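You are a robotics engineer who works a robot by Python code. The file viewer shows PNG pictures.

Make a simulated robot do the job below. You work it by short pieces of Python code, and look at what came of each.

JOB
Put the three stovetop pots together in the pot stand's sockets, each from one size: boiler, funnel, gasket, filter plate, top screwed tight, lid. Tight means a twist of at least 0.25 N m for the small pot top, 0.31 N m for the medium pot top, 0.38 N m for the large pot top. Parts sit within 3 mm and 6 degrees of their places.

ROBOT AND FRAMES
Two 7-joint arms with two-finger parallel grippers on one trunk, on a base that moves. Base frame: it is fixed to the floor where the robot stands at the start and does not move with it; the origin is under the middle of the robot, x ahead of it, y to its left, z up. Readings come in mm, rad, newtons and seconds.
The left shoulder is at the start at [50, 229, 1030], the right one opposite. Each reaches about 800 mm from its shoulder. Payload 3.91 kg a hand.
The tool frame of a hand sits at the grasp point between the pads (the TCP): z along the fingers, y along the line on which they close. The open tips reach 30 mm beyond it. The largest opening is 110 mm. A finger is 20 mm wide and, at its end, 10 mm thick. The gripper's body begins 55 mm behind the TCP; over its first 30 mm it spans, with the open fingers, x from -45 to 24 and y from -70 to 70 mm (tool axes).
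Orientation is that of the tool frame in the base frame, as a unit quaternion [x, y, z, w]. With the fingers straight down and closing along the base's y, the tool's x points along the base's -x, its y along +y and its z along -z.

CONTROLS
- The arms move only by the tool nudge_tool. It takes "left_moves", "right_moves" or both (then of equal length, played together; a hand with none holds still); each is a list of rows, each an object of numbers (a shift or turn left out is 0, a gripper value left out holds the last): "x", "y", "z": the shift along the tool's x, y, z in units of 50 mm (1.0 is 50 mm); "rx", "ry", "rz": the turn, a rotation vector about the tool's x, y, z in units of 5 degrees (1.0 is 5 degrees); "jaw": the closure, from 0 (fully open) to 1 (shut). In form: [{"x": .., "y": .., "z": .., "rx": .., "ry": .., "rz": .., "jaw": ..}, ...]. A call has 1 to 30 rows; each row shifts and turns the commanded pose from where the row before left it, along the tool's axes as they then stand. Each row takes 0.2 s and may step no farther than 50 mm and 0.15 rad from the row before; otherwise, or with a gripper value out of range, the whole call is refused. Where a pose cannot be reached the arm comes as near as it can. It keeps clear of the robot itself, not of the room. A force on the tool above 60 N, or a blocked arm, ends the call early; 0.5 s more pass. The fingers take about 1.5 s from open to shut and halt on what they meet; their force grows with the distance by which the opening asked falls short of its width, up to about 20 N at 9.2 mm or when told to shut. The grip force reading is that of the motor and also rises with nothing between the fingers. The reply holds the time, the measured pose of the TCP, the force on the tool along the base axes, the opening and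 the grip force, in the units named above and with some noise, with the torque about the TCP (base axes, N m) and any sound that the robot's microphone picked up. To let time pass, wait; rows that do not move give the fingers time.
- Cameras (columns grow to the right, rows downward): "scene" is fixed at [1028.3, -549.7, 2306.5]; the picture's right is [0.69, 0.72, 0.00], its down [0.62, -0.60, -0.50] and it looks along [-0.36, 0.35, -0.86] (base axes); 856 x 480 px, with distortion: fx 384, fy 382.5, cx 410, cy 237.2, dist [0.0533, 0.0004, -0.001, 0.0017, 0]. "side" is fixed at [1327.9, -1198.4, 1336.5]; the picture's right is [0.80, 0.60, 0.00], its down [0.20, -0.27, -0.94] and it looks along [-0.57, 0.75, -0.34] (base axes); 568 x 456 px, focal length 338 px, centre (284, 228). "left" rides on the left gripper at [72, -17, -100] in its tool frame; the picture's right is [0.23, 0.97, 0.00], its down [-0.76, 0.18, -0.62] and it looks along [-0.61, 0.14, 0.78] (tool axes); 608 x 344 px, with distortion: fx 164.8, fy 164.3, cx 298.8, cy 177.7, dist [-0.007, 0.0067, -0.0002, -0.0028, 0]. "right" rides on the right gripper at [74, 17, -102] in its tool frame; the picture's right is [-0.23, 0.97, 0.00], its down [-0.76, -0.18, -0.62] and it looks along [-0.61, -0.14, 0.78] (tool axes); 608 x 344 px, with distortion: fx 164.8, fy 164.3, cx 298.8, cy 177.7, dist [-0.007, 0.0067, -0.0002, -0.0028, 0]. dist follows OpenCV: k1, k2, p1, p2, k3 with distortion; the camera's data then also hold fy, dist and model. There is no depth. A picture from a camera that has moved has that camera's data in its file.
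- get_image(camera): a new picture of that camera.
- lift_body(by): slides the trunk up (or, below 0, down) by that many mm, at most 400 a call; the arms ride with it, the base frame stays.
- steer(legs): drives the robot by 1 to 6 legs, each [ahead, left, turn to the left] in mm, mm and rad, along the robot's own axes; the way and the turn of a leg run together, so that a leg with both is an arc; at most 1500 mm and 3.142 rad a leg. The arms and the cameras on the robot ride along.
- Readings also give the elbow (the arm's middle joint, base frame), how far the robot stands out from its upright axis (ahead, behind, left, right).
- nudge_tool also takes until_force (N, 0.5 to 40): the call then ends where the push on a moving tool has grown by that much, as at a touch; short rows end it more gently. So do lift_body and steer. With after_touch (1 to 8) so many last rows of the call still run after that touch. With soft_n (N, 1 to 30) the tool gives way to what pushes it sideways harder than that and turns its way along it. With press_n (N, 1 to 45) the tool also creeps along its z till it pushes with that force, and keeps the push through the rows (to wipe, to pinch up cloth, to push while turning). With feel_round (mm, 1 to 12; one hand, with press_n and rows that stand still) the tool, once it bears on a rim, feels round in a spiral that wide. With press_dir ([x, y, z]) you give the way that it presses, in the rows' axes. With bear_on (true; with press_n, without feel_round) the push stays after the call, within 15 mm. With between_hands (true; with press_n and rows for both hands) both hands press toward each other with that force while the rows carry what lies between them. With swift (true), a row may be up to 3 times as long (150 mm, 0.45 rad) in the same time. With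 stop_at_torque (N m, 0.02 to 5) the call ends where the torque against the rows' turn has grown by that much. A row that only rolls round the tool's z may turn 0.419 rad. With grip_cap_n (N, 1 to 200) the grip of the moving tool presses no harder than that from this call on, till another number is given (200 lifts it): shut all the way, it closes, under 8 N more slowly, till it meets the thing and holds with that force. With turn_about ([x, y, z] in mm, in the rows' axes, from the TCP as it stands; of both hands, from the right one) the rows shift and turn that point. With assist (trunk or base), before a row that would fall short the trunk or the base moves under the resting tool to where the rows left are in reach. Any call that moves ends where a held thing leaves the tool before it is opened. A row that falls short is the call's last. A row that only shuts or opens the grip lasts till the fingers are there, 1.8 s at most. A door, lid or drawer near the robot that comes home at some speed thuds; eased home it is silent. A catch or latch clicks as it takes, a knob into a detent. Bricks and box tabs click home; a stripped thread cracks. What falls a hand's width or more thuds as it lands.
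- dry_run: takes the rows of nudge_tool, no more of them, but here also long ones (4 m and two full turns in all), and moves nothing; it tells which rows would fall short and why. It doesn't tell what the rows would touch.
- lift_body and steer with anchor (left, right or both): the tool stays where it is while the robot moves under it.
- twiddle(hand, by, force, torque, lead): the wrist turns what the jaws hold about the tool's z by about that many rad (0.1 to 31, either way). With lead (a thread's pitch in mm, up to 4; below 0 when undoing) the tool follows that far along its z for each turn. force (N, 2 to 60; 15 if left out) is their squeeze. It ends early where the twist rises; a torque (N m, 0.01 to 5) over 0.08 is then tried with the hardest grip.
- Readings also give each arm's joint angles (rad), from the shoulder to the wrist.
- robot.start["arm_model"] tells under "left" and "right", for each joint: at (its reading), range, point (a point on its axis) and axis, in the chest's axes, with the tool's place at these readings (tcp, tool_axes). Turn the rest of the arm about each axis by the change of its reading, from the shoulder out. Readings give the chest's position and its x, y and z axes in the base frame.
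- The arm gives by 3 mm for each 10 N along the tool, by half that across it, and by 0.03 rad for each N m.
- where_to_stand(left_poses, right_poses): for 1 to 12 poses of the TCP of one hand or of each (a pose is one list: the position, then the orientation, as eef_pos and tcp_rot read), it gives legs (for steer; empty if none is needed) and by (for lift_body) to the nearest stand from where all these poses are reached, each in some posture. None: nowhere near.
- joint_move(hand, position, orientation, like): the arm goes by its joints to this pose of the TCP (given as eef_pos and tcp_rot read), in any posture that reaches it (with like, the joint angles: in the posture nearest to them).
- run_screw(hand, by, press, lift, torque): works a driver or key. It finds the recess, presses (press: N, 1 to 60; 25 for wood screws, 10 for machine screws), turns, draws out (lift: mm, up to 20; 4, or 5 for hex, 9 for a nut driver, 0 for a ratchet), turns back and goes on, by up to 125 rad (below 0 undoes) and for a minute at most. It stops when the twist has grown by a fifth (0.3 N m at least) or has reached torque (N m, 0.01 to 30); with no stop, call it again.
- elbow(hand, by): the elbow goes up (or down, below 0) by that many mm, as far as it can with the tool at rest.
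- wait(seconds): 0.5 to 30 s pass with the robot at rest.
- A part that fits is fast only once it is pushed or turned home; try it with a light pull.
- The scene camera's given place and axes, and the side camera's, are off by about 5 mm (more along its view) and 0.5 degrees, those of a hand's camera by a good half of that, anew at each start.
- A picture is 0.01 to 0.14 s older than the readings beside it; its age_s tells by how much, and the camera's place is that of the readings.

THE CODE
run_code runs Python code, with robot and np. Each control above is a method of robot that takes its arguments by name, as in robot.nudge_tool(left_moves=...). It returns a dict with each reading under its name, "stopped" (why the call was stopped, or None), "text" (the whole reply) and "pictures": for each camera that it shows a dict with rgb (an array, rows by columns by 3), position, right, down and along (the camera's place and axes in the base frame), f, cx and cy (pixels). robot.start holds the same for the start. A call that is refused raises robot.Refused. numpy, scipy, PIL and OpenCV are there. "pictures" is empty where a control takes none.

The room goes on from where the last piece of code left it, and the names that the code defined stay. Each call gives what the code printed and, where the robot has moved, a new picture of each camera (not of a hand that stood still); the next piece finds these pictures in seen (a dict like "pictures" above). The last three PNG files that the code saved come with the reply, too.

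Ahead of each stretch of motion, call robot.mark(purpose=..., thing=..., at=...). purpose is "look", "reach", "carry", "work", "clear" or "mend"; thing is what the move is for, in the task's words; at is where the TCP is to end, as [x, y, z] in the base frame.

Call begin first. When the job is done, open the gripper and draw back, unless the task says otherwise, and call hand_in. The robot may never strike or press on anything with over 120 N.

Request:
begin()

```text
The code runs in /workdir/runs/start0.
time: 0.0
left_eef_pos: [386.3, 156.2, 1038.5]
left_tcp_rot: [0.0, 1.0, 0.0, 0.0]
left_ft_force: [0.5, 0.2, 0.5]
left_moment: [-0.02, -0.03, -0.01]
left_opening: 109.9
left_grip_force: 0.0
left_joint angles: [1.843, 0.691, -1.244, 1.857, -1.203, 1.974, -1.862]
left_elbow: [288.1, 411.1, 1102.7]
right_eef_pos: [368.3, -192.1, 961.3]
right_tcp_rot: [0.0, 1.0, 0.0, 0.001]
right_ft_force: [-0.9, -0.2, 0.5]
right_moment: [0.02, 0.0, -0.01]
right_opening: 109.9
right_grip_force: 0.0
right_joint angles: [1.48, 0.826, -1.033, 2.079, -1.386, 2.011, -1.862]
right_elbow: [274.1, -443.9, 1020.6]
trunk travel left (down, up): [-250.0, 253.0]
robot x, y, heading: [1.4, -2.9, 0.001]
stands out: [432.0, 295.0, 479.0, 514.0]
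chest position: [-0.1, 0.3, 1029.5]
chest axes: [[1.0, 0.0, 0.0], [0.0, 1.0, 0.0], [0.0, 0.0, 1.0]]
at 0 s; pictures: scene, right, left, side
```

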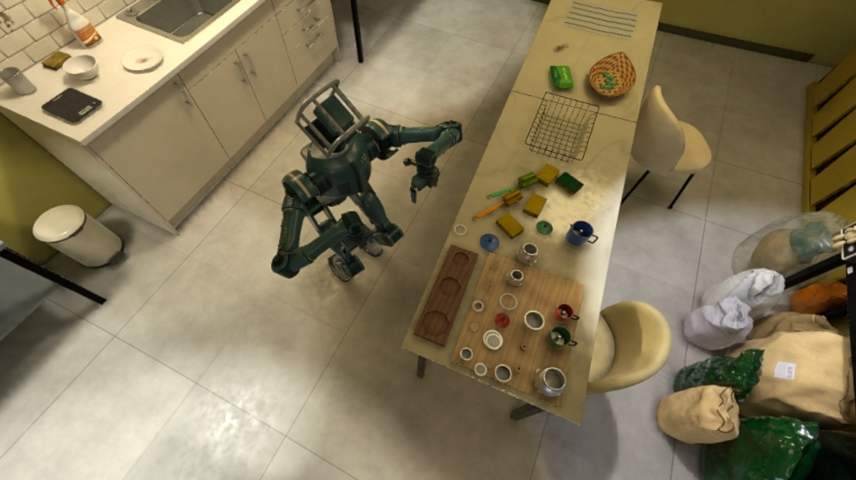

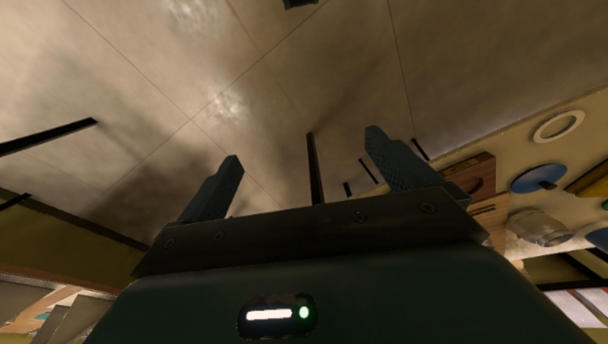

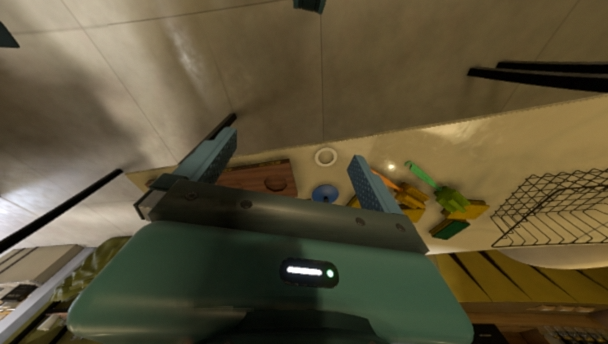

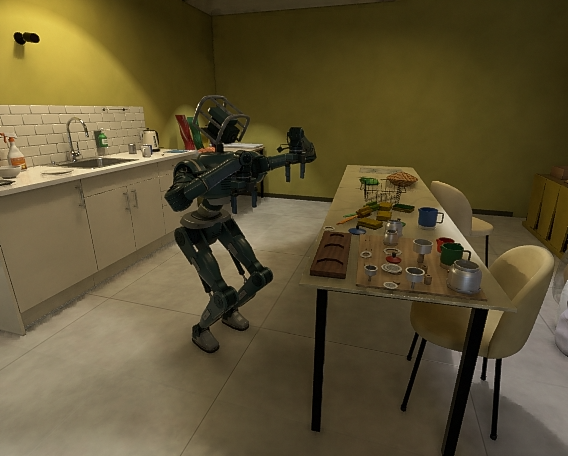

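```python
from PIL import Image
import cv2, json
print(robot.start.keys())
for k,v in robot.start['pictures'].items():
    print(k,{a:(b if a!='rgb' else b.shape) for a,b in v.items()})
print(robot.start['arm_model'])
def crop(p,box,s,name):
    im=Image.fromarray(p['rgb']).crop(box)
    im=im.resize((im.width*s,im.height*s),Image.BICUBIC); im.save(name)
P=robot.start['pictures']
crop(P['scene'],(400,200,620,430),5,'a.png')
crop(P['side'],(295,190,505,310),6,'b.png')
```

```text
dict_keys(['stopped', 'text', 'time', 'left_eef_pos', 'left_tcp_rot', 'left_ft_force', 'left_moment', 'left_opening', 'left_grip_force', 'left_joint angles', 'left_elbow', 'right_eef_pos', 'right_tcp_rot', 'right_ft_force', 'right_moment', 'right_opening', 'right_grip_force', 'right_joint angles', 'right_elbow', 'trunk travel left (down, up)', 'robot x, y, heading', 'stands out', 'chest position', 'chest axes', 'pictures', 'arm_model'])
scene {'position': array([1028.3, -549.7, 2306.5]), 'right': array([0.6924, 0.7216, 0.    ]), 'down': array([ 0.6238, -0.5986, -0.5025]), 'along': array([-0.3626,  0.3479, -0.8646]), 'f': 384.0, 'cx': 410.0, 'cy': 237.2, 'fy': 382.5, 'dist': array([ 0.0533,  0.0004, -0.001 ,  0.0017,  0.    ]), 'model': 'radial', 'age_s': 0.086, 'rgb': (480, 856, 3)}
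right {'position': array([ 297. , -174.3, 1063.8]), 'right': array([2.276e-01, 9.738e-01, 9.000e-04]), 'down': array([ 0.7616, -0.1786,  0.623 ]), 'along': array([ 0.6068, -0.1411, -0.7822]), 'f': 164.8, 'cx': 298.8, 'cy': 177.7, 'fy': 164.3, 'dist': array([-0.007 ,  0.0067, -0.0002, -0.0028,  0.    ]), 'model': 'radial', 'age_s': 0.104, 'rgb': (344, 608, 3)}
left {'position': array([ 315.8,  140.9, 1137.3]), 'right': array([-0.2276,  0.9738,  0.001 ]), 'down': array([0.7612, 0.1773, 0.6238]), 'along': array([ 0.6071,  0.1426, -0.7816]), 'f': 164.8, 'cx': 298.8, 'cy': 177.7, 'fy': 164.3, 'dist': array([-0.007 ,  0.0067, -0.0002, -0.0028,  0.    ]), 'model': 'radial', 'age_s': 0.094, 'rgb': (344, 608, 3)}
side {'position': array([ 1327.9, -1198.4,  1336.5]), 'right': array([0.799 , 0.6013, 0.    ]), 'down': array([ 0.2024, -0.2689, -0.9416]), 'along': array([-0.5662,  0.7524, -0.3366]), 'f': 338.0, 'cx': 284.0, 'cy': 228.0, 'age_s': 0.089, 'rgb': (456, 568, 3)}
{'left': {'at': [1.84272, 0.69045, -1.24477, 1.85773, -1.20201, 1.97449, -1.86157], 'range': [[-1.15192, 2.96706], [-0.40143, 2.56563], [-2.56563, 2.56563], [0.03491, 2.51327], [-2.86234, 2.86234], [-2.00713, 2.00713], [-3.00197, 3.00197]], 'point': [[50.0, 164.6, 0.0], [50.0, 229.0, 0.0], [119.1, 288.2, 19.3], [290.1, 411.8, 73.6], [332.6, 335.4, 117.9], [386.6, 155.7, 198.1], [386.6, 155.7, 143.1]], 'axis': [[0.0, -1.0, 0.0], [-0.2686, 0.0, 0.9632], [-0.7426, -0.637, -0.2071], [0.451, -0.2469, -0.8577], [-0.2648, 0.8807, -0.3927], [0.9576, 0.2881, 0.0003], [-0.0003, -0.0001, 1.0]], 'slides': [False, False, False, False, False, False, False], 'tcp': [386.6, 155.7, 8.1], 'tool_axes': [[-1.0, -0.0015, -0.0003], [-0.0015, 1.0, 0.0001], [0.0003, 0.0001, -1.0]]}, 'right': {'at': [1.48039, 0.82502, -1.03376, 2.07921, -1.38579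, 2.00992, -1.86296], 'range': [[-1.15192, 2.96706], [-0.40143, 2.56563], [-2.56563, 2.56563], [0.03491, 2.51327], [-2.86234, 2.86234], [-2.00713, 2.00713], [-3.00197, 3.00197]], 'point': [[50.0, -164.6, 0.0], [50.0, -229.0, 0.0], [112.8, -297.3, -5.7], [273.0, -445.0, -10.0], [316.4, -369.0, 34.2], [369.5, -192.1, 120.9], [369.5, -192.1, 65.9]], 'axis': [[0.0, -1.0, 0.0], [-0.0903, 0.0, -0.9959], [0.6758, -0.7345, -0.0613], [-0.2966, -0.3472, 0.8896], [0.2604, 0.8669, 0.4251], [-0.9577, 0.2878, -0.0002], [0.0002, -0.0002, -1.0]], 'slides': [False, False, False, False, False, False, False], 'tcp': [369.5, -192.2, -69.1], 'tool_axes': [[-1.0, -0.0002, -0.0002], [-0.0002, 1.0, -0.0002], [0.0002, -0.0002, -1.0]]}}
at 0 s; pictures: a.png, b.png
```

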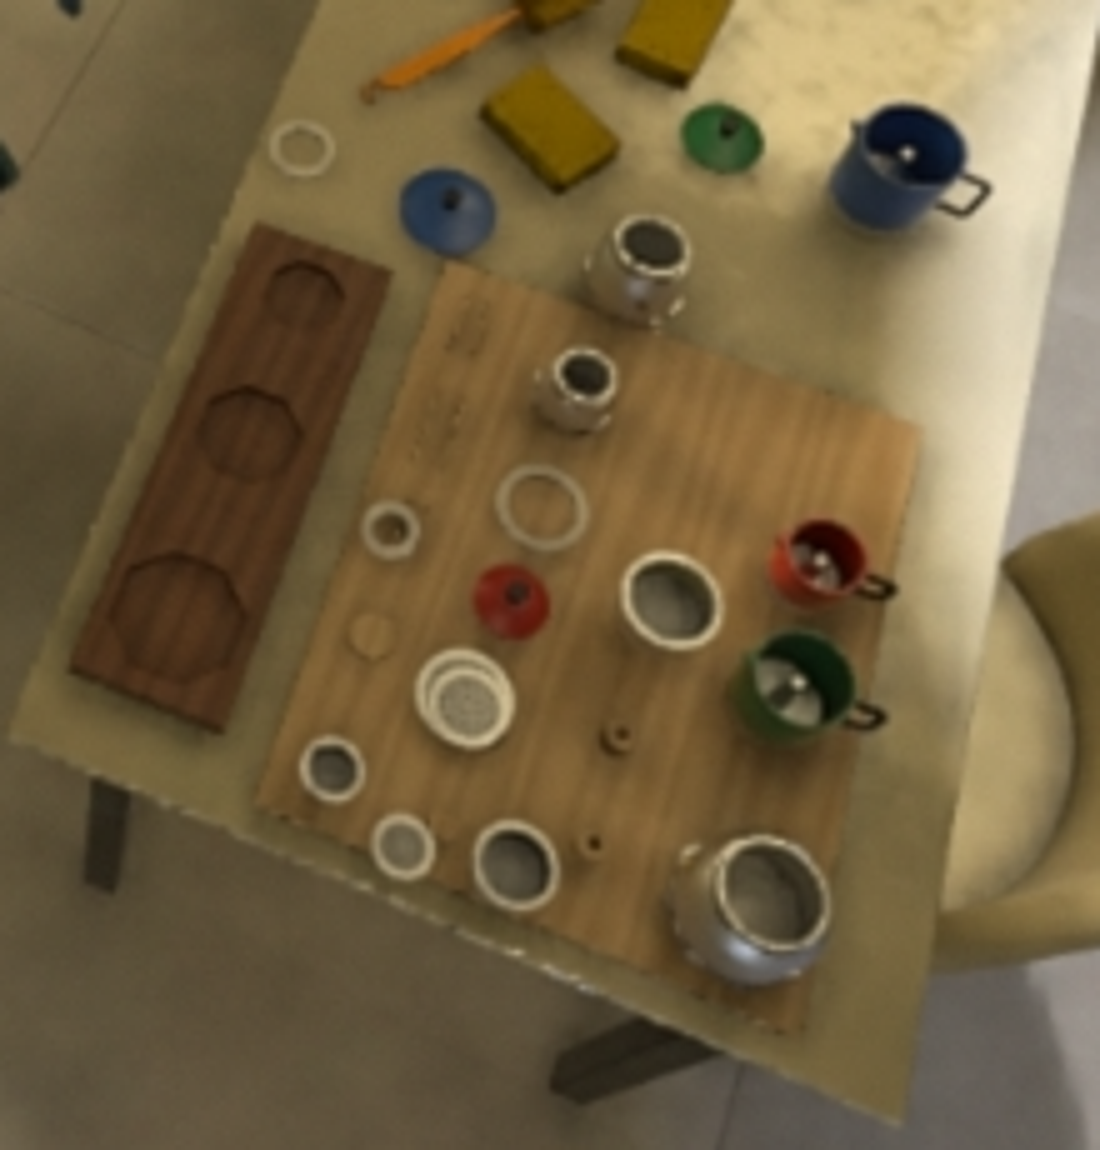

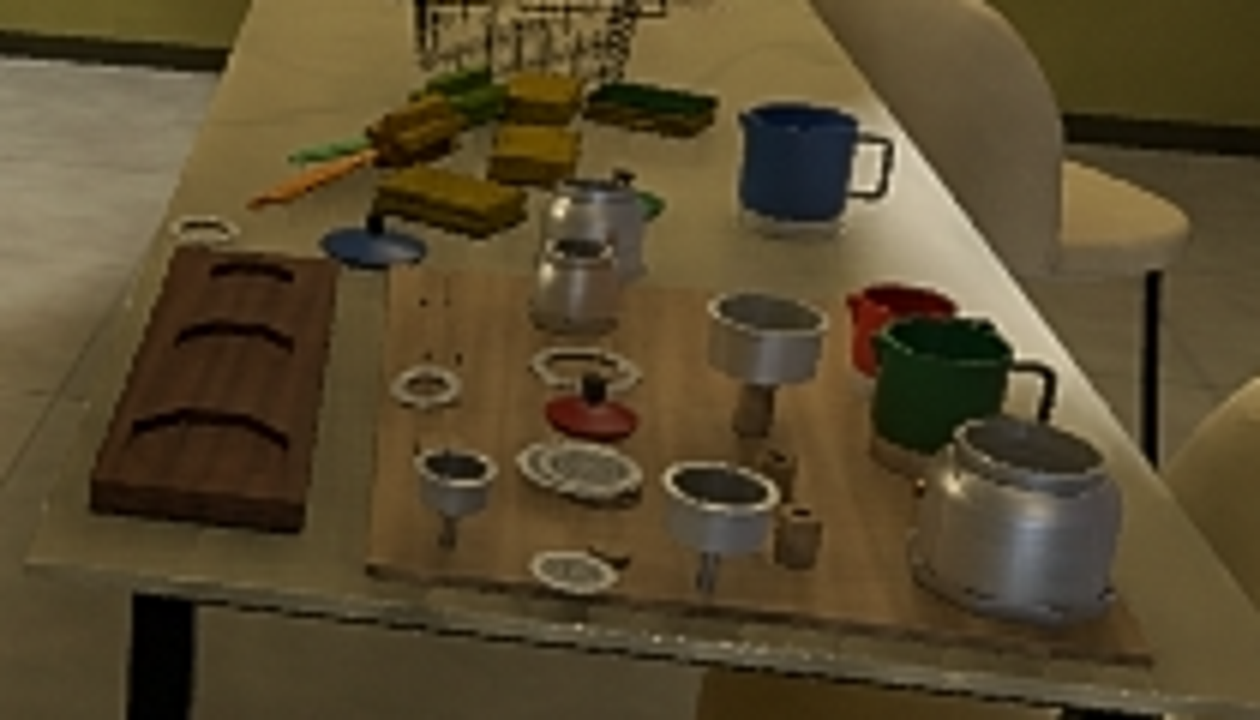

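```python
def avg(cam,n=10):
    ps=[robot.get_image(camera=cam)['pictures'][cam] for i in range(n)]
    p=dict(ps[-1]); p['rgb']=np.clip(np.mean([q['rgb'].astype(float) for q in ps],0),0,255).astype(np.uint8)
    return p
S0=avg('scene',12); D0=avg('side',12); L0=avg('left',6); R0=avg('right',6)
def crop(p,box,s,name,g=1.0):
    a=p['rgb'].astype(float)
    a=(255*(a/255)**g).astype(np.uint8)
    im=Image.fromarray(a).crop(box)
    im=im.resize((int(im.width*s),int(im.height*s)),Image.LANCZOS); im.save(name)
crop(S0,(440,290,600,410),8,'a.png',0.8)
crop(D0,(345,215,495,305),9,'b.png',0.8)
crop(S0,(430,205,610,305),7,'c.png',0.8)
```

```text
at 0 s; pictures: a.png, b.png, c.png
```

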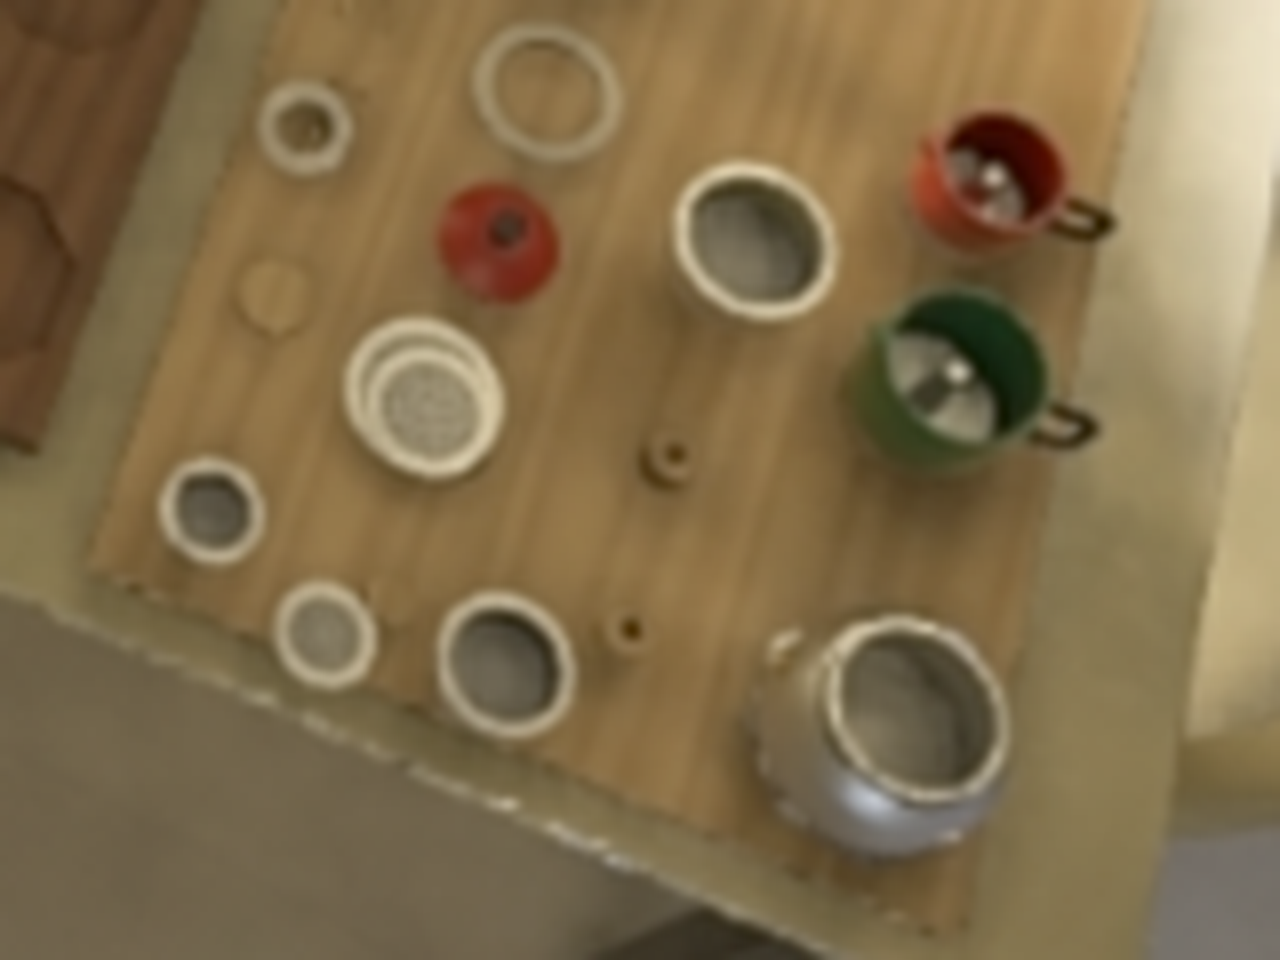

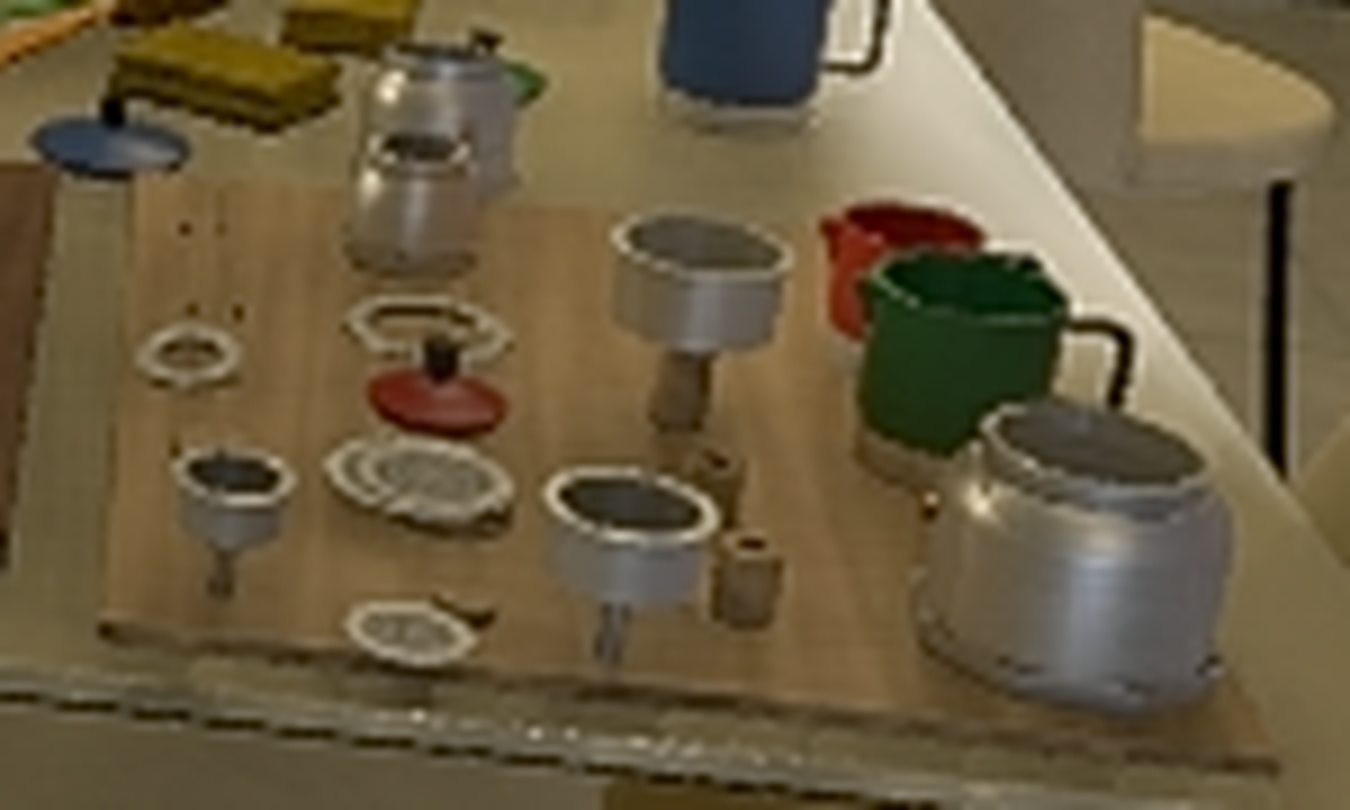

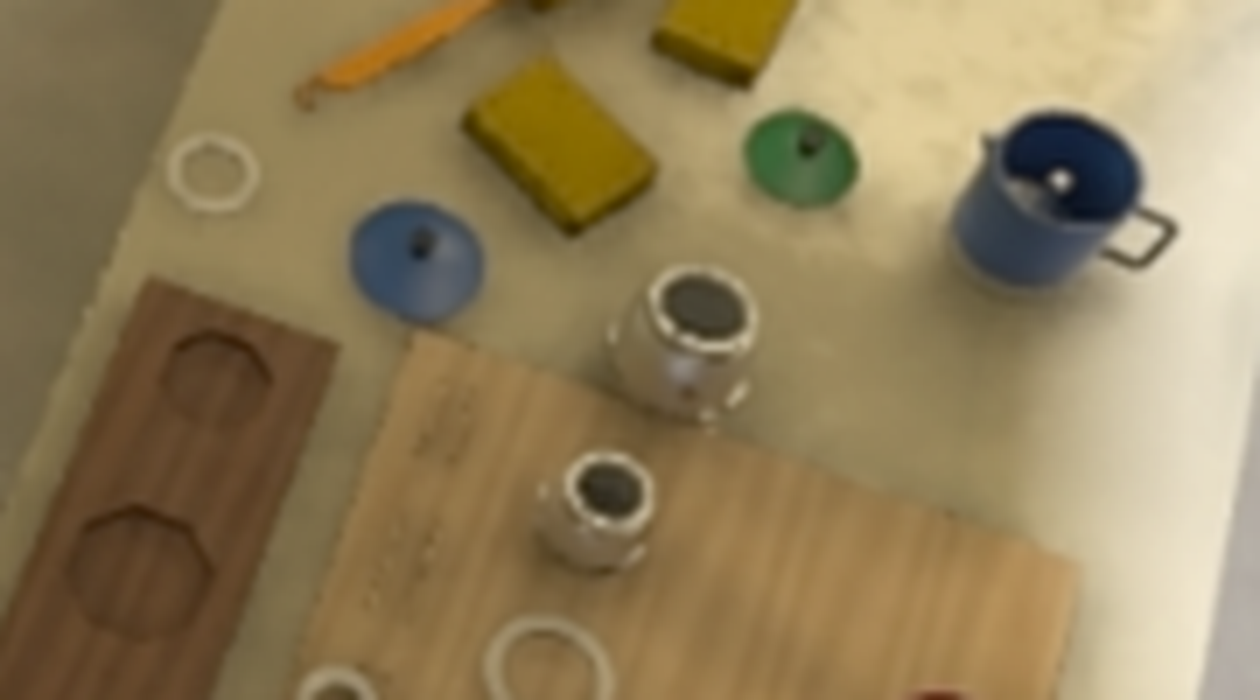

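```python
from scipy.spatial.transform import Rotation as Rot
from scipy.optimize import least_squares
def Kd(p):
    K=np.array([[p['f'],0,p['cx']],[0,p.get('fy',p['f']),p['cy']],[0,0,1.]])
    return K,np.array(p.get('dist',np.zeros(5)),float)
def Rc(p): return np.array([p['right'],p['down'],p['along']],float)
# pixel coords: continuous, corner convention (pixel i covers i..i+1)
def ray(p,uv):
    K,d=Kd(p); uv=np.array(uv,float).reshape(-1,1,2)
    n=cv2.undistortPointsIter(uv,K,d,None,None,(3,50,1e-9)).reshape(-1,2)
    v=np.c_[n,np.ones(len(n))]@Rc(p)
    v/=np.linalg.norm(v,axis=1)[:,None]
    return v if len(v)>1 else v[0]
def proj(p,X):
    K,d=Kd(p); X=np.array(X,float); sh=X.shape; X=X.reshape(-1,3)
    c=(X-p['position'])@Rc(p).T
    x=c[:,0]/c[:,2]; y=c[:,1]/c[:,2]; r2=x*x+y*y
    f=1+d[0]*r2+d[1]*r2**2+d[4]*r2**3
    xd=x*f+2*d[2]*x*y+d[3]*(r2+2*x*x); yd=y*f+d[2]*(r2+2*y*y)+2*d[3]*x*y
    return np.c_[K[0,0]*xd+K[0,2],K[1,1]*yd+K[1,2]].reshape(sh[:-1]+(2,))
def onz(p,uv,z):
    v=ray(p,uv); o=np.array(p['position'])
    if v.ndim==1: return o+v*(z-o[2])/v[2]
    return o+v*((z-o[2])/v[:,2])[:,None]
def tri(*obs):
    A=np.zeros((3,3)); b=np.zeros(3)
    for p,uv in obs:
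        v=ray(p,uv); M=np.eye(3)-np.outer(v,v); A+=M; b+=M@p['position']
    X=np.linalg.solve(A,b)
    return X,[np.round(proj(p,X)-uv,1) for p,uv in obs]
np.set_printoptions(precision=2,suppress=True,linewidth=160)
a=lambda x,y:(440+x/8,290+y/8); b=lambda x,y:(345+x/9,215+y/9); c=lambda x,y:(430+x/7,205+y/7)
a0=lambda x,y:(400+x/5,200+y/5); b0=lambda x,y:(295+x/6,190+y/6)
pts={'funS':(a(211,510),b(234,474)),'funM':(a(506,665),b(632,506)),'funL':(a(754,241),b(701,246)),
'plS':(a(325,635),b(411,633)),'plM':(a(434,411),b(438,478)),'gS':(a(305,128),b(189,354)),'gL':(a(547,92),b(428,327)),
'gM':(c(212,173),b0(204,230)),'boilL':(a(918,708),b(1097,447)),'boilS':(c(609,490),b(420,148)),'boilM':(c(703,308),b(432,52)),
'lidR knob':(a(508,226),b(440,342)),'lidB knob':(c(423,238),b(114,98)),'lidG knob':(c(811,140),b(484,38)),
'topG':(a(968,365),b(967,285)),'topR':(a(1003,168),b(912,226)),'topB':(c(1071,167),b0(803,117)),
'post1':(a(675,454),b(716,463)),'post2':(a(630,630),b(752,543)),
'board c1':(a(92,570),b(100,622)),'board c2':(a(965,935),b(1280,760)),'board c3':(c(415,332),b(135,180)),
'stand c1':(a0(72,668),b0(92,483)),'stand c2':(a0(225,728),b0(303,500)),'stand c3':(c(150,279),b0(178,247)),'stand c4':(c(340,346),b0(339,258)),
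'table c':(a0(12,738),b0(25,563))}
for k,(u,v) in pts.items(): print(k,*tri((S0,u),(D0,v)))
```

```text
funS [ 921.84 -146.42  799.04] [array([0.3, 0.1]), array([-0.4, -0. ])]
funM [1062.43 -103.57  810.47] [array([0.2, 0.1]), array([-0.2, -0. ])]
funL [1018.49  134.8   828.45] [array([ 0., -0.]), array([-0.,  0.])]
plS [ 995.66 -137.59  748.94] [array([0.3, 0.1]), array([-0.4, -0. ])]
plM [962.56 -18.86 758.72] [array([0.2, 0.1]), array([-0.2, -0. ])]
gS [819.98  49.38 753.29] [array([0.2, 0.1]), array([-0.2, -0. ])]
gL [894.26 159.37 748.12] [array([0.1, 0.1]), array([-0.1,  0. ])]
gM [506.67 285.77 734.34] [array([0.3, 0.1]), array([-0.2, -0. ])]
boilL [1199.14   10.21  830.86] [array([-0.1, -0. ]), array([0.1, 0. ])]
boilS [848.83 255.53 801.57] [array([0.2, 0.1]), array([-0.2,  0. ])]
boilM [808.08 392.92 808.06] [array([-0.7, -0.2]), array([0.6, 0. ])]
lidR knob [928.24  73.83 779.55] [array([0., 0.]), array([-0.,  0.])]
lidB knob [646.57 332.42 764.37] [array([0.2, 0.1]), array([-0.2, -0. ])]
lidG knob [774.34 579.31 760.64] [array([-0., -0.]), array([0., 0.])]
topG [1123.79  158.42  828.41] [array([-0.3, -0.1]), array([0.3, 0. ])]
topR [1079.93  262.42  812.08] [array([-0., -0.]), array([0., 0.])]
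topB [909.72 630.21 828.03] [array([-0.2, -0.1]), array([0.2, 0. ])]
post1 [1057.15   47.27  767.7 ] [array([0.1, 0. ]), array([-0.1,  0. ])]
post2 [1093.24  -38.59  777.32] [array([0.1, 0.1]), array([-0.2, -0. ])]
board c1 [ 895.12 -197.16  746.4 ] [array([-0.2, -0.1]), array([0.2, 0. ])]
board c2 [1280.97  -23.46  741.41] [array([-0.2, -0.2]), array([0.3, 0. ])]
board c3 [682.01 289.92 735.51] [array([0.1, 0.1]), array([-0.1, -0. ])]
stand c1 [ 720.17 -228.21  759.56] [array([0.2, 0.1]), array([-0.3, -0. ])]
stand c2 [ 838.98 -174.54  762.38] [array([0.2, 0.1]), array([-0.2, -0. ])]
stand c3 [540.23 184.   755.68] [array([0.1, 0. ]), array([-0.1, -0. ])]
stand c4 [660.43 235.44 757.64] [array([0.2, 0.1]), array([-0.2, -0. ])]
table c [ 720.7  -298.7   734.29] [array([-0.2, -0.1]), array([0.3, 0. ])]
at 0 s; pictures: none, as the robot has not moved
```

```python
TH=np.radians(23.6)
U=np.array([np.cos(TH),np.sin(TH),0]); V=np.array([-np.sin(TH),np.cos(TH),0]); Z=np.array([0,0,1.])
def W(u,v,z): return u*U+v*V+z*Z
def T(X): X=np.array(X,float); return np.stack([X@U,X@V,X[...,2]],-1)
def ortho(p,u0,u1,v0,v1,z,s,name=None,g=0.8,grid=50):
    # picture: up=+u, left=+v
    us=np.arange(u1,u0,-1/s); vs=np.arange(v1,v0,-1/s)
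    vv,uu=np.meshgrid(vs,us)
    X=uu[...,None]*U+vv[...,None]*V+z*Z
    q=(proj(p,X)-0.5).astype(np.float32)
    im=cv2.remap((255*(p['rgb']/255.)**g).astype(np.uint8),q[...,0],q[...,1],cv2.INTER_CUBIC)
    if grid:
        for u in np.arange(np.ceil(u0/grid)*grid,u1,grid):
            y=int((u1-u)*s); cv2.line(im,(0,y),(12,y),(255,255,0),1); cv2.putText(im,str(int(u)),(14,y+4),0,0.4,(255,255,0),1)
            for v in np.arange(np.ceil(v0/grid)*grid,v1,grid):
                cv2.drawMarker(im,(int((v1-v)*s),y),(0,255,255),cv2.MARKER_CROSS,5,1)
        for v in np.arange(np.ceil(v0/grid)*grid,v1,grid):
            x=int((v1-v)*s); cv2.line(im,(x,0),(x,12),(255,255,0),1); cv2.putText(im,str(int(v)),(x-14,24),0,0.4,(255,255,0),1)
    if name: Image.fromarray(im).save(name)
    return im
ortho(S0,500,1300,-620,380,745,1.4,'a.png');
for k,(u,v) in pts.items(): print(k,T(tri((S0,u),(D0,v))[0]))
def Rdown(yaw):  # tool x points along heading yaw+pi ; yaw=0 is start pose
    return Rot.from_euler('z',yaw)*Rot.from_quat([0,1,0,0])
def pose(X,R): return list(map(float,X))+list(map(float,R.as_quat()))
for nm,X in [('boilL',W(1103,-470,820)),('topB',W(1086,213,820)),('topG',W(1093,-305,820)),('sock',W(633,-420,820))]:
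    for h in ['left','right']:
        r=robot.where_to_stand(**{h+'_poses':[pose(X,Rdown(TH))]}); print(nm,h,r['text'])
crop(D0,(150,80,330,380),4,'b.png',0.6)
crop(S0,(250,60,480,300),4,'c.png',0.7)
```

```text
funS [ 786.12 -503.24  799.04]
funM [ 932.11 -520.25  810.47]
funL [ 987.27 -284.22  828.45]
plS [ 857.3  -524.69  748.94]
plM [ 874.51 -402.64  758.72]
gS [ 771.17 -283.02  753.29]
gL [ 883.27 -211.98  748.12]
gM [578.7   59.03 734.34]
boilL [1102.93 -470.72  830.86]
boilS [ 880.14 -105.67  801.57]
boilM [897.8   36.54 808.06]
lidR knob [ 880.16 -303.96  779.55]
lidB knob [725.58  45.76 764.37]
lidG knob [941.51 220.85 760.64]
topG [1093.22 -304.74  828.41]
topR [1094.67 -191.87  812.08]
topB [1085.94  213.29  828.03]
post1 [ 987.65 -379.91  767.7 ]
post2 [ 986.36 -473.04  777.32]
board c1 [ 741.32 -539.03  746.4 ]
board c2 [1164.44 -534.33  741.41]
board c3 [741.04  -7.37 735.51]
stand c1 [ 568.57 -497.45  759.56]
stand c2 [ 698.94 -495.82  762.38]
stand c3 [568.71 -47.67 755.68]
stand c4 [699.45 -48.65 757.64]
table c [ 540.84 -562.25  734.29]
boilL left legs: [[900.0, -525.0, 0.0]]
by: 0.0
boilL right legs: [[900.0, -525.0, 0.0], [0.0, 0.0, 1.571]]
by: 0.0
topB left legs: [[225.0, 375.0, 0.0], [0.0, 0.0, -1.047]]
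by: 0.0
topB right legs: [[225.0, 300.0, 0.0], [0.0, 0.0, 1.571]]
by: 0.0
topG left legs: [[900.0, -525.0, 0.0]]
by: 0.0
topG right legs: [[375.0, -75.0, 0.0], [0.0, 0.0, 1.571]]
by: 0.0
sock left legs: [[300.0, -75.0, 0.0]]
by: 0.0
sock right legs: [[225.0, 0.0, 0.0]]
by: 0.0
at 0 s; pictures: scene, side, a.png, b.png, c.png
```

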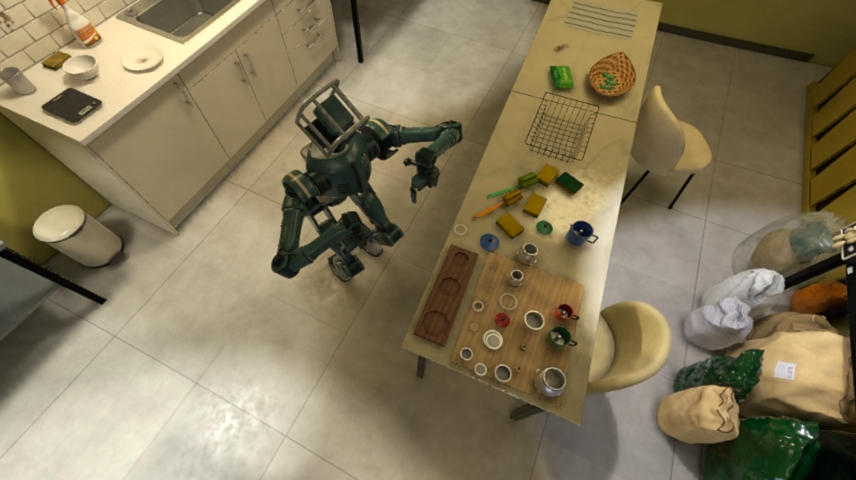

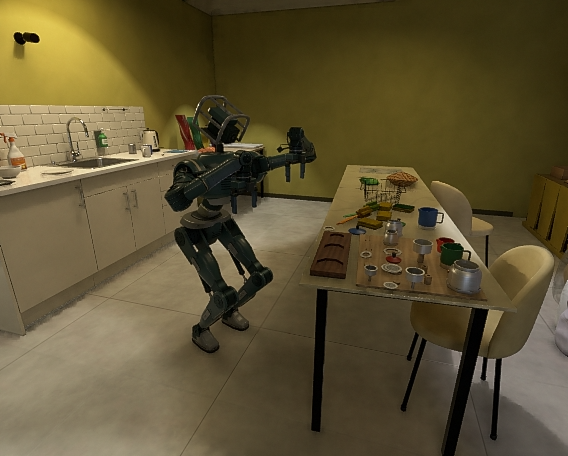

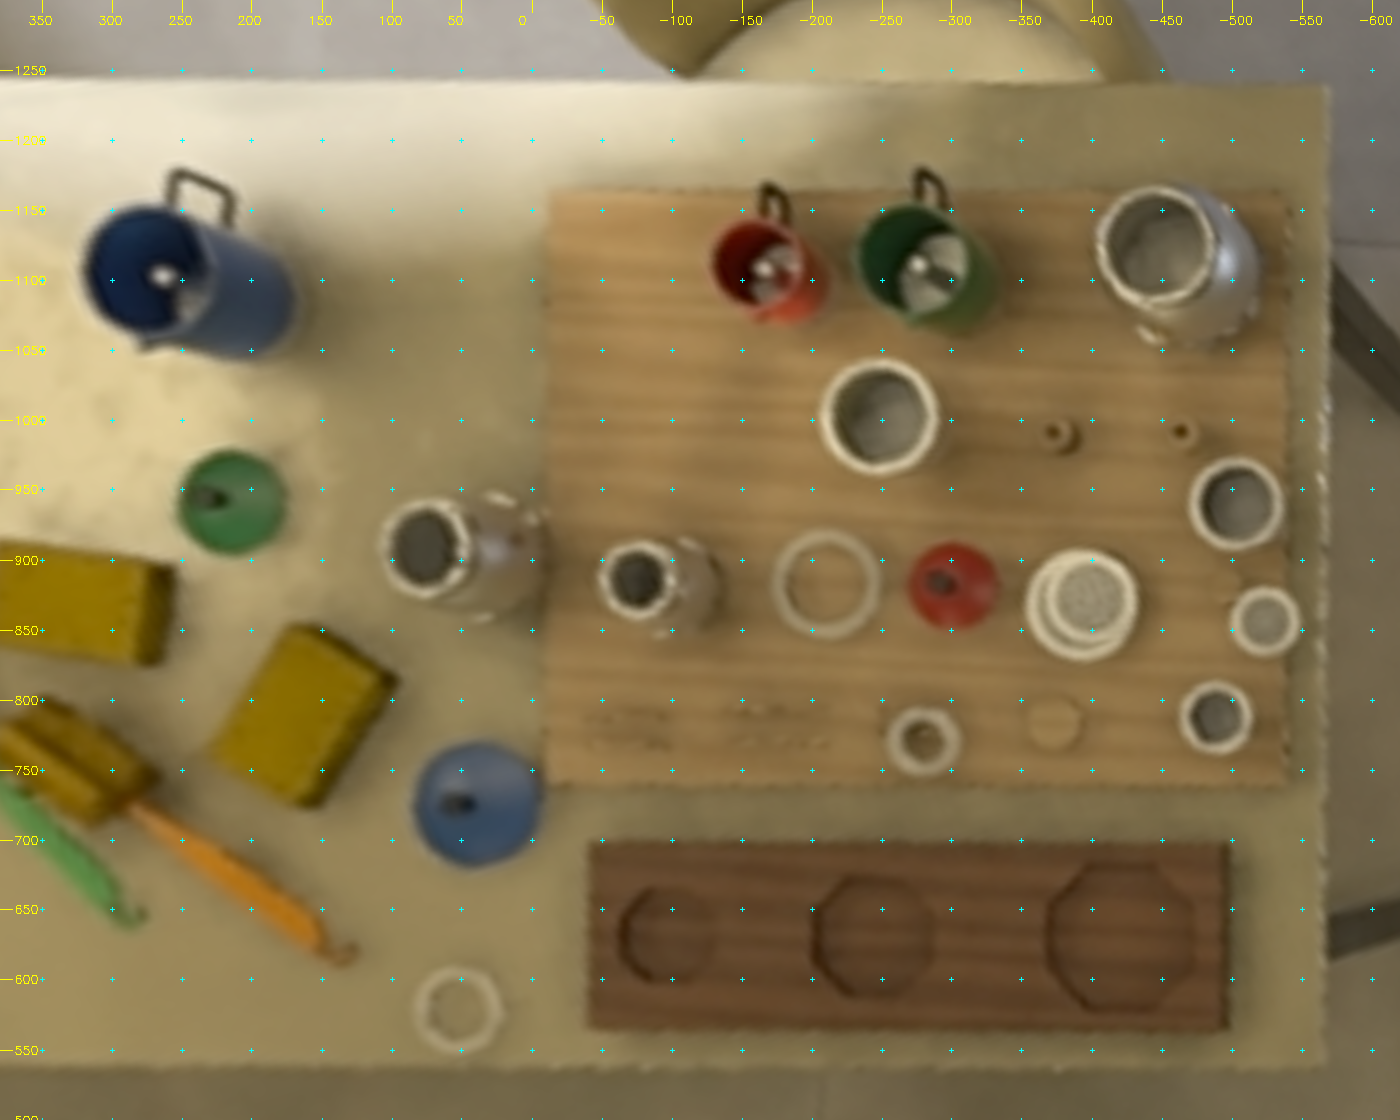

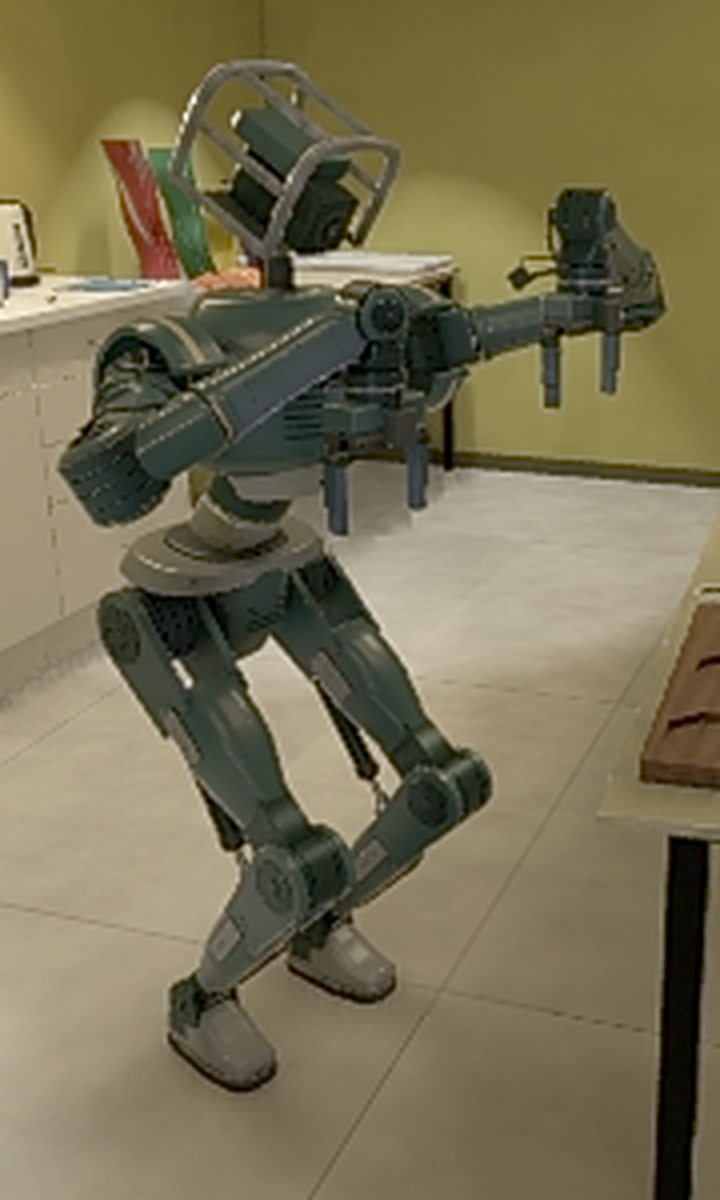

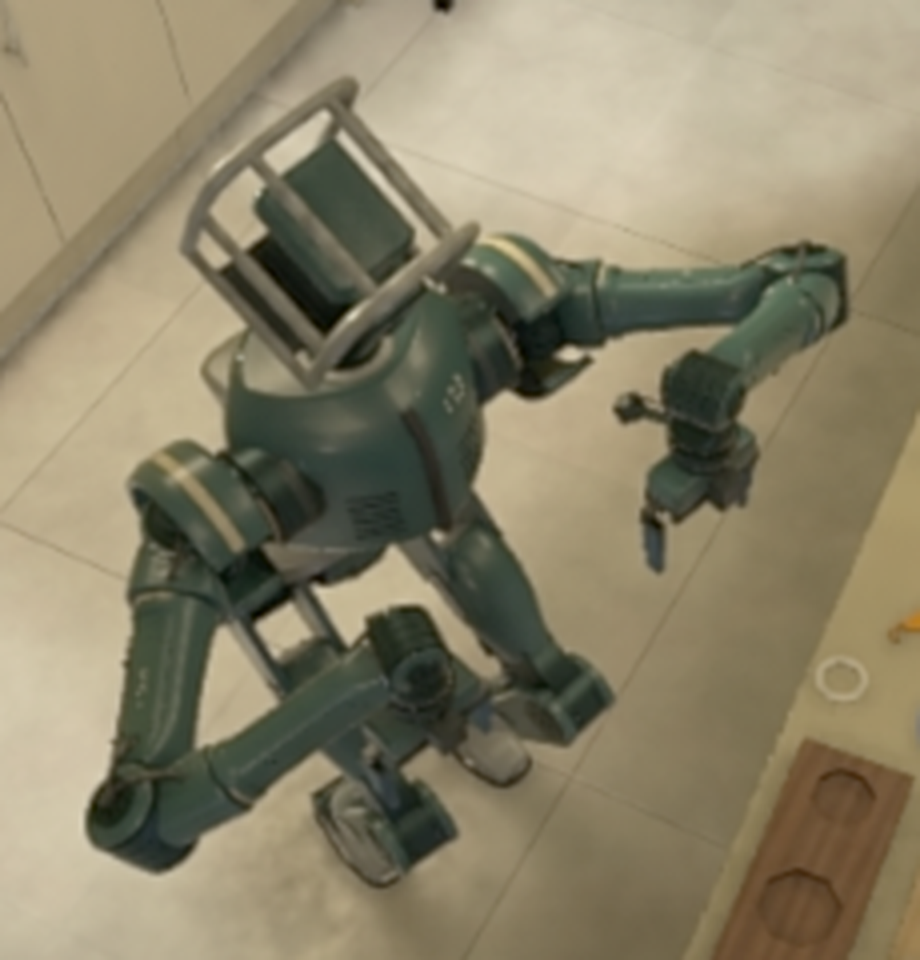

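```python
def draw(p,box,s,curves,name,g=0.7,th=1):
    a_=(255*(p['rgb']/255.)**g).astype(np.uint8)
    im=np.array(Image.fromarray(a_).crop(box).resize((int((box[2]-box[0])*s),int((box[3]-box[1])*s)),Image.BICUBIC))
    cols=[(255,0,0),(0,255,0),(0,160,255),(255,255,0),(255,0,255),(0,255,255)]
    for i,cv in enumerate(curves):
        q=(proj(p,np.atleast_2d(cv))-box[:2])*s
        for x,y in q:
            if abs(x)<1e4 and abs(y)<1e4: cv2.circle(im,(int(x*4-2),int(y*4-2)),4*th,cols[i%6],-1,cv2.LINE_AA,2)
    if name: Image.fromarray(im).save(name)
    return im
def circ(c,r,n=48,ph=0):
    t=ph+np.linspace(0,2*np.pi,n,endpoint=False); return np.array(c)+np.c_[r*np.cos(t),r*np.sin(t),0*t]
cs=[np.array([[x,0,z] for z in range(400,1200,10)]) for x in (0,100,200)]+[np.array([[x,y,730] for x in range(-200,201,20) for y in (-150,0,150)])]
draw(D0,(150,80,330,380),4,cs,'b.png',0.6); draw(S0,(250,60,480,300),4,cs,'c.png',0.6)
AM=robot.start['arm_model']
def fk(h,q,full=False):
    m=AM[h]; R=np.eye(3); t=np.zeros(3); P_=[];A_=[]
    for i in range(7):
        p=np.array(m['point'][i]); ax=np.array(m['axis'][i]); ax=ax/np.linalg.norm(ax)
        P_.append(R@p+t); A_.append(R@ax)
        Ri=cv2.Rodrigues(ax*(q[i]-m['at'][i]))[0]
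        t=R@(p-Ri@p)+t; R=R@Ri
    X=R@np.array(m['tcp'])+t; Rt=R@np.array(m['tool_axes']).T
    return (X,Rt,np.array(P_),np.array(A_)) if full else (X,Rt)
def ik(h,X,Rt,q0,it=80,mar=0.03):
    lo,hi=np.array(AM[h]['range']).T; lo=lo+mar; hi=hi-mar; q=np.clip(np.array(q0,float),lo,hi)
    for k in range(it):
        x,R,P_,A_=fk(h,q,True)
        e=np.r_[(X-x)/300,cv2.Rodrigues(Rt@R.T)[0].ravel()]
        if np.linalg.norm(e)<1e-3: break
        J=np.r_[np.cross(A_,x-P_).T/300,A_.T]
        free=np.ones(7,bool)
        for _ in range(3):
            Jf=J*free; dq=Jf.T@np.linalg.solve(Jf@Jf.T+2e-3*np.eye(6),e)
            bad=((q<=lo+1e-6)&(dq<0))|((q>=hi-1e-6)&(dq>0))
            if not bad.any(): break
            free&=~bad
        q=np.clip(q+dq*min(1,0.3/np.abs(dq).max()),lo,hi)
    return q,np.linalg.norm(e)
for h in ['left','right']:
    q=np.array(AM[h]['at']); q[3]=0.035
    for q4 in (0.035,0.2,0.4,0.6,0.8):
        q[3]=q4; P_=fk(h,q,True)[2]; print(h,q4,np.linalg.norm(P_[5]-P_[1]))
```

```text
left 0.035 610.5717378746099
left 0.2 610.9178527195938
left 0.4 605.7693343921553
left 0.6 594.5698357845524
left 0.8 577.4313552388127
right 0.035 610.5911274876793
right 0.2 610.9319543666352
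right 0.4 605.7769003824834
right 0.6 594.570789606026
right 0.8 577.4256864507998
at 0 s; pictures: b.png, c.png
```

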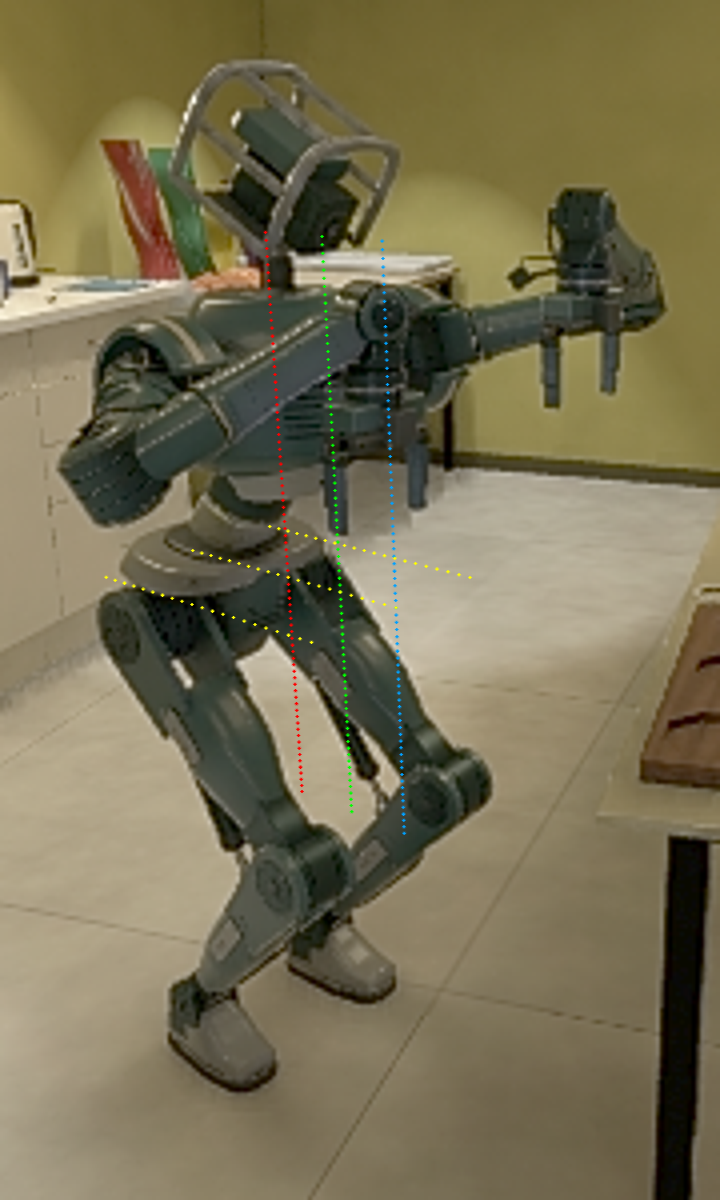

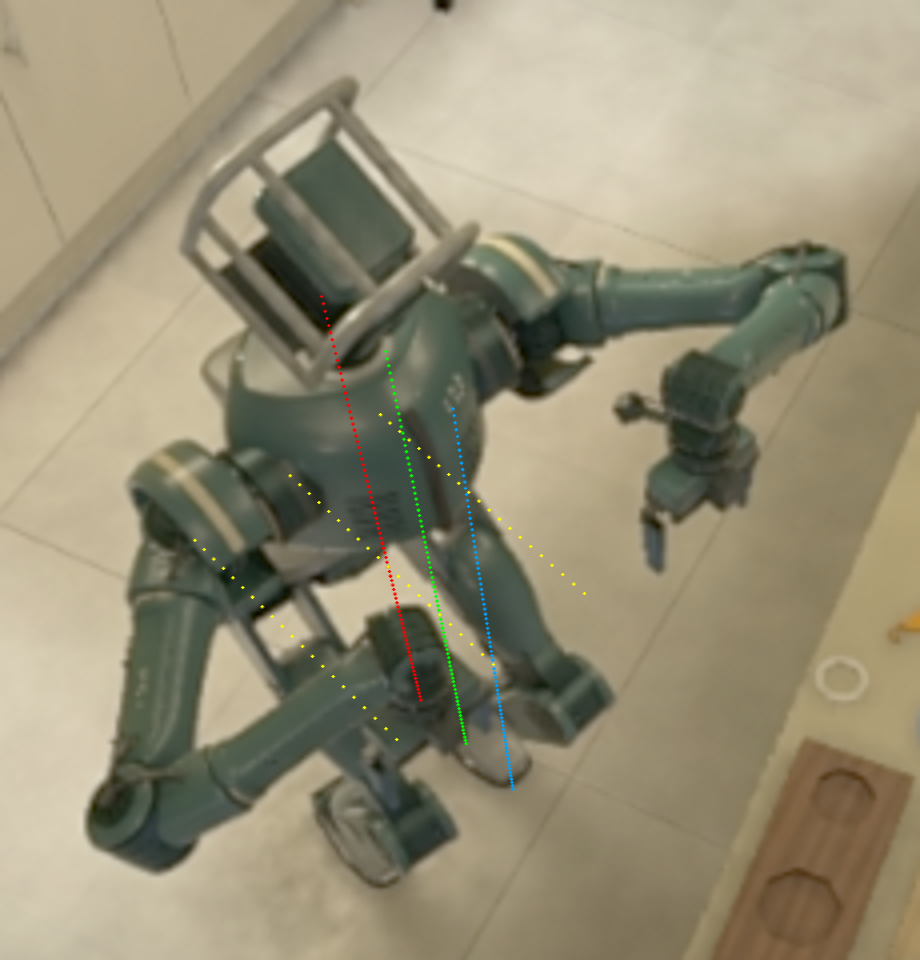

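```python
import time
ST=robot.start
def cur(h,st=None):
    st=st or ST
    return np.array(st[h+'_eef_pos'],float),Rot.from_quat(st[h+'_tcp_rot'])
def rows_from(X0,R0,poses):
    rows=[]
    for X,R in poses:
        d=R0.inv().apply(X-X0)/50; r=np.degrees((R0.inv()*R).as_rotvec())/5
        rows.append(dict(x=float(d[0]),y=float(d[1]),z=float(d[2]),rx=float(r[0]),ry=float(r[1]),rz=float(r[2]))); X0,R0=X,R
    return rows
X0,Rr=cur('right')
t=time.time()
for P_ in [(300,-46,750),(250,-46,750),(250,-229,750),(640,-229,780),(300,100,750),(250,0,850),(300,-46,900)]:
    r=robot.dry_run(right_moves=rows_from(X0,Rr,[(np.array(P_,float),Rdown(0))]))
    print(P_,r['text'],time.time()-t)
print(r.keys())
```

```text
(300, -46, 750) every row is in reach 0.22442388534545898
(250, -46, 750) every row is in reach 0.44295787811279297
(250, -229, 750) right hand would fall short: row 1 (row 1: joint 4 at its end (1 is at the shoulder); short by 36.0 mm and 0.0 rad; the last pose is in reach with the trunk moved by 50.0 mm; with assist the robot looks for a place from which the rows are in reach) 0.8088898658752441
(640, -229, 780) every row is in reach 1.0111029148101807
(300, 100, 750) every row is in reach 1.211972713470459
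(250, 0, 850) every row is in reach 1.4056720733642578
(300, -46, 900) every row is in reach 1.6087801456451416
dict_keys(['stopped', 'text', 'every row is in reach', 'pictures'])
at 0 s; pictures: scene, side
```

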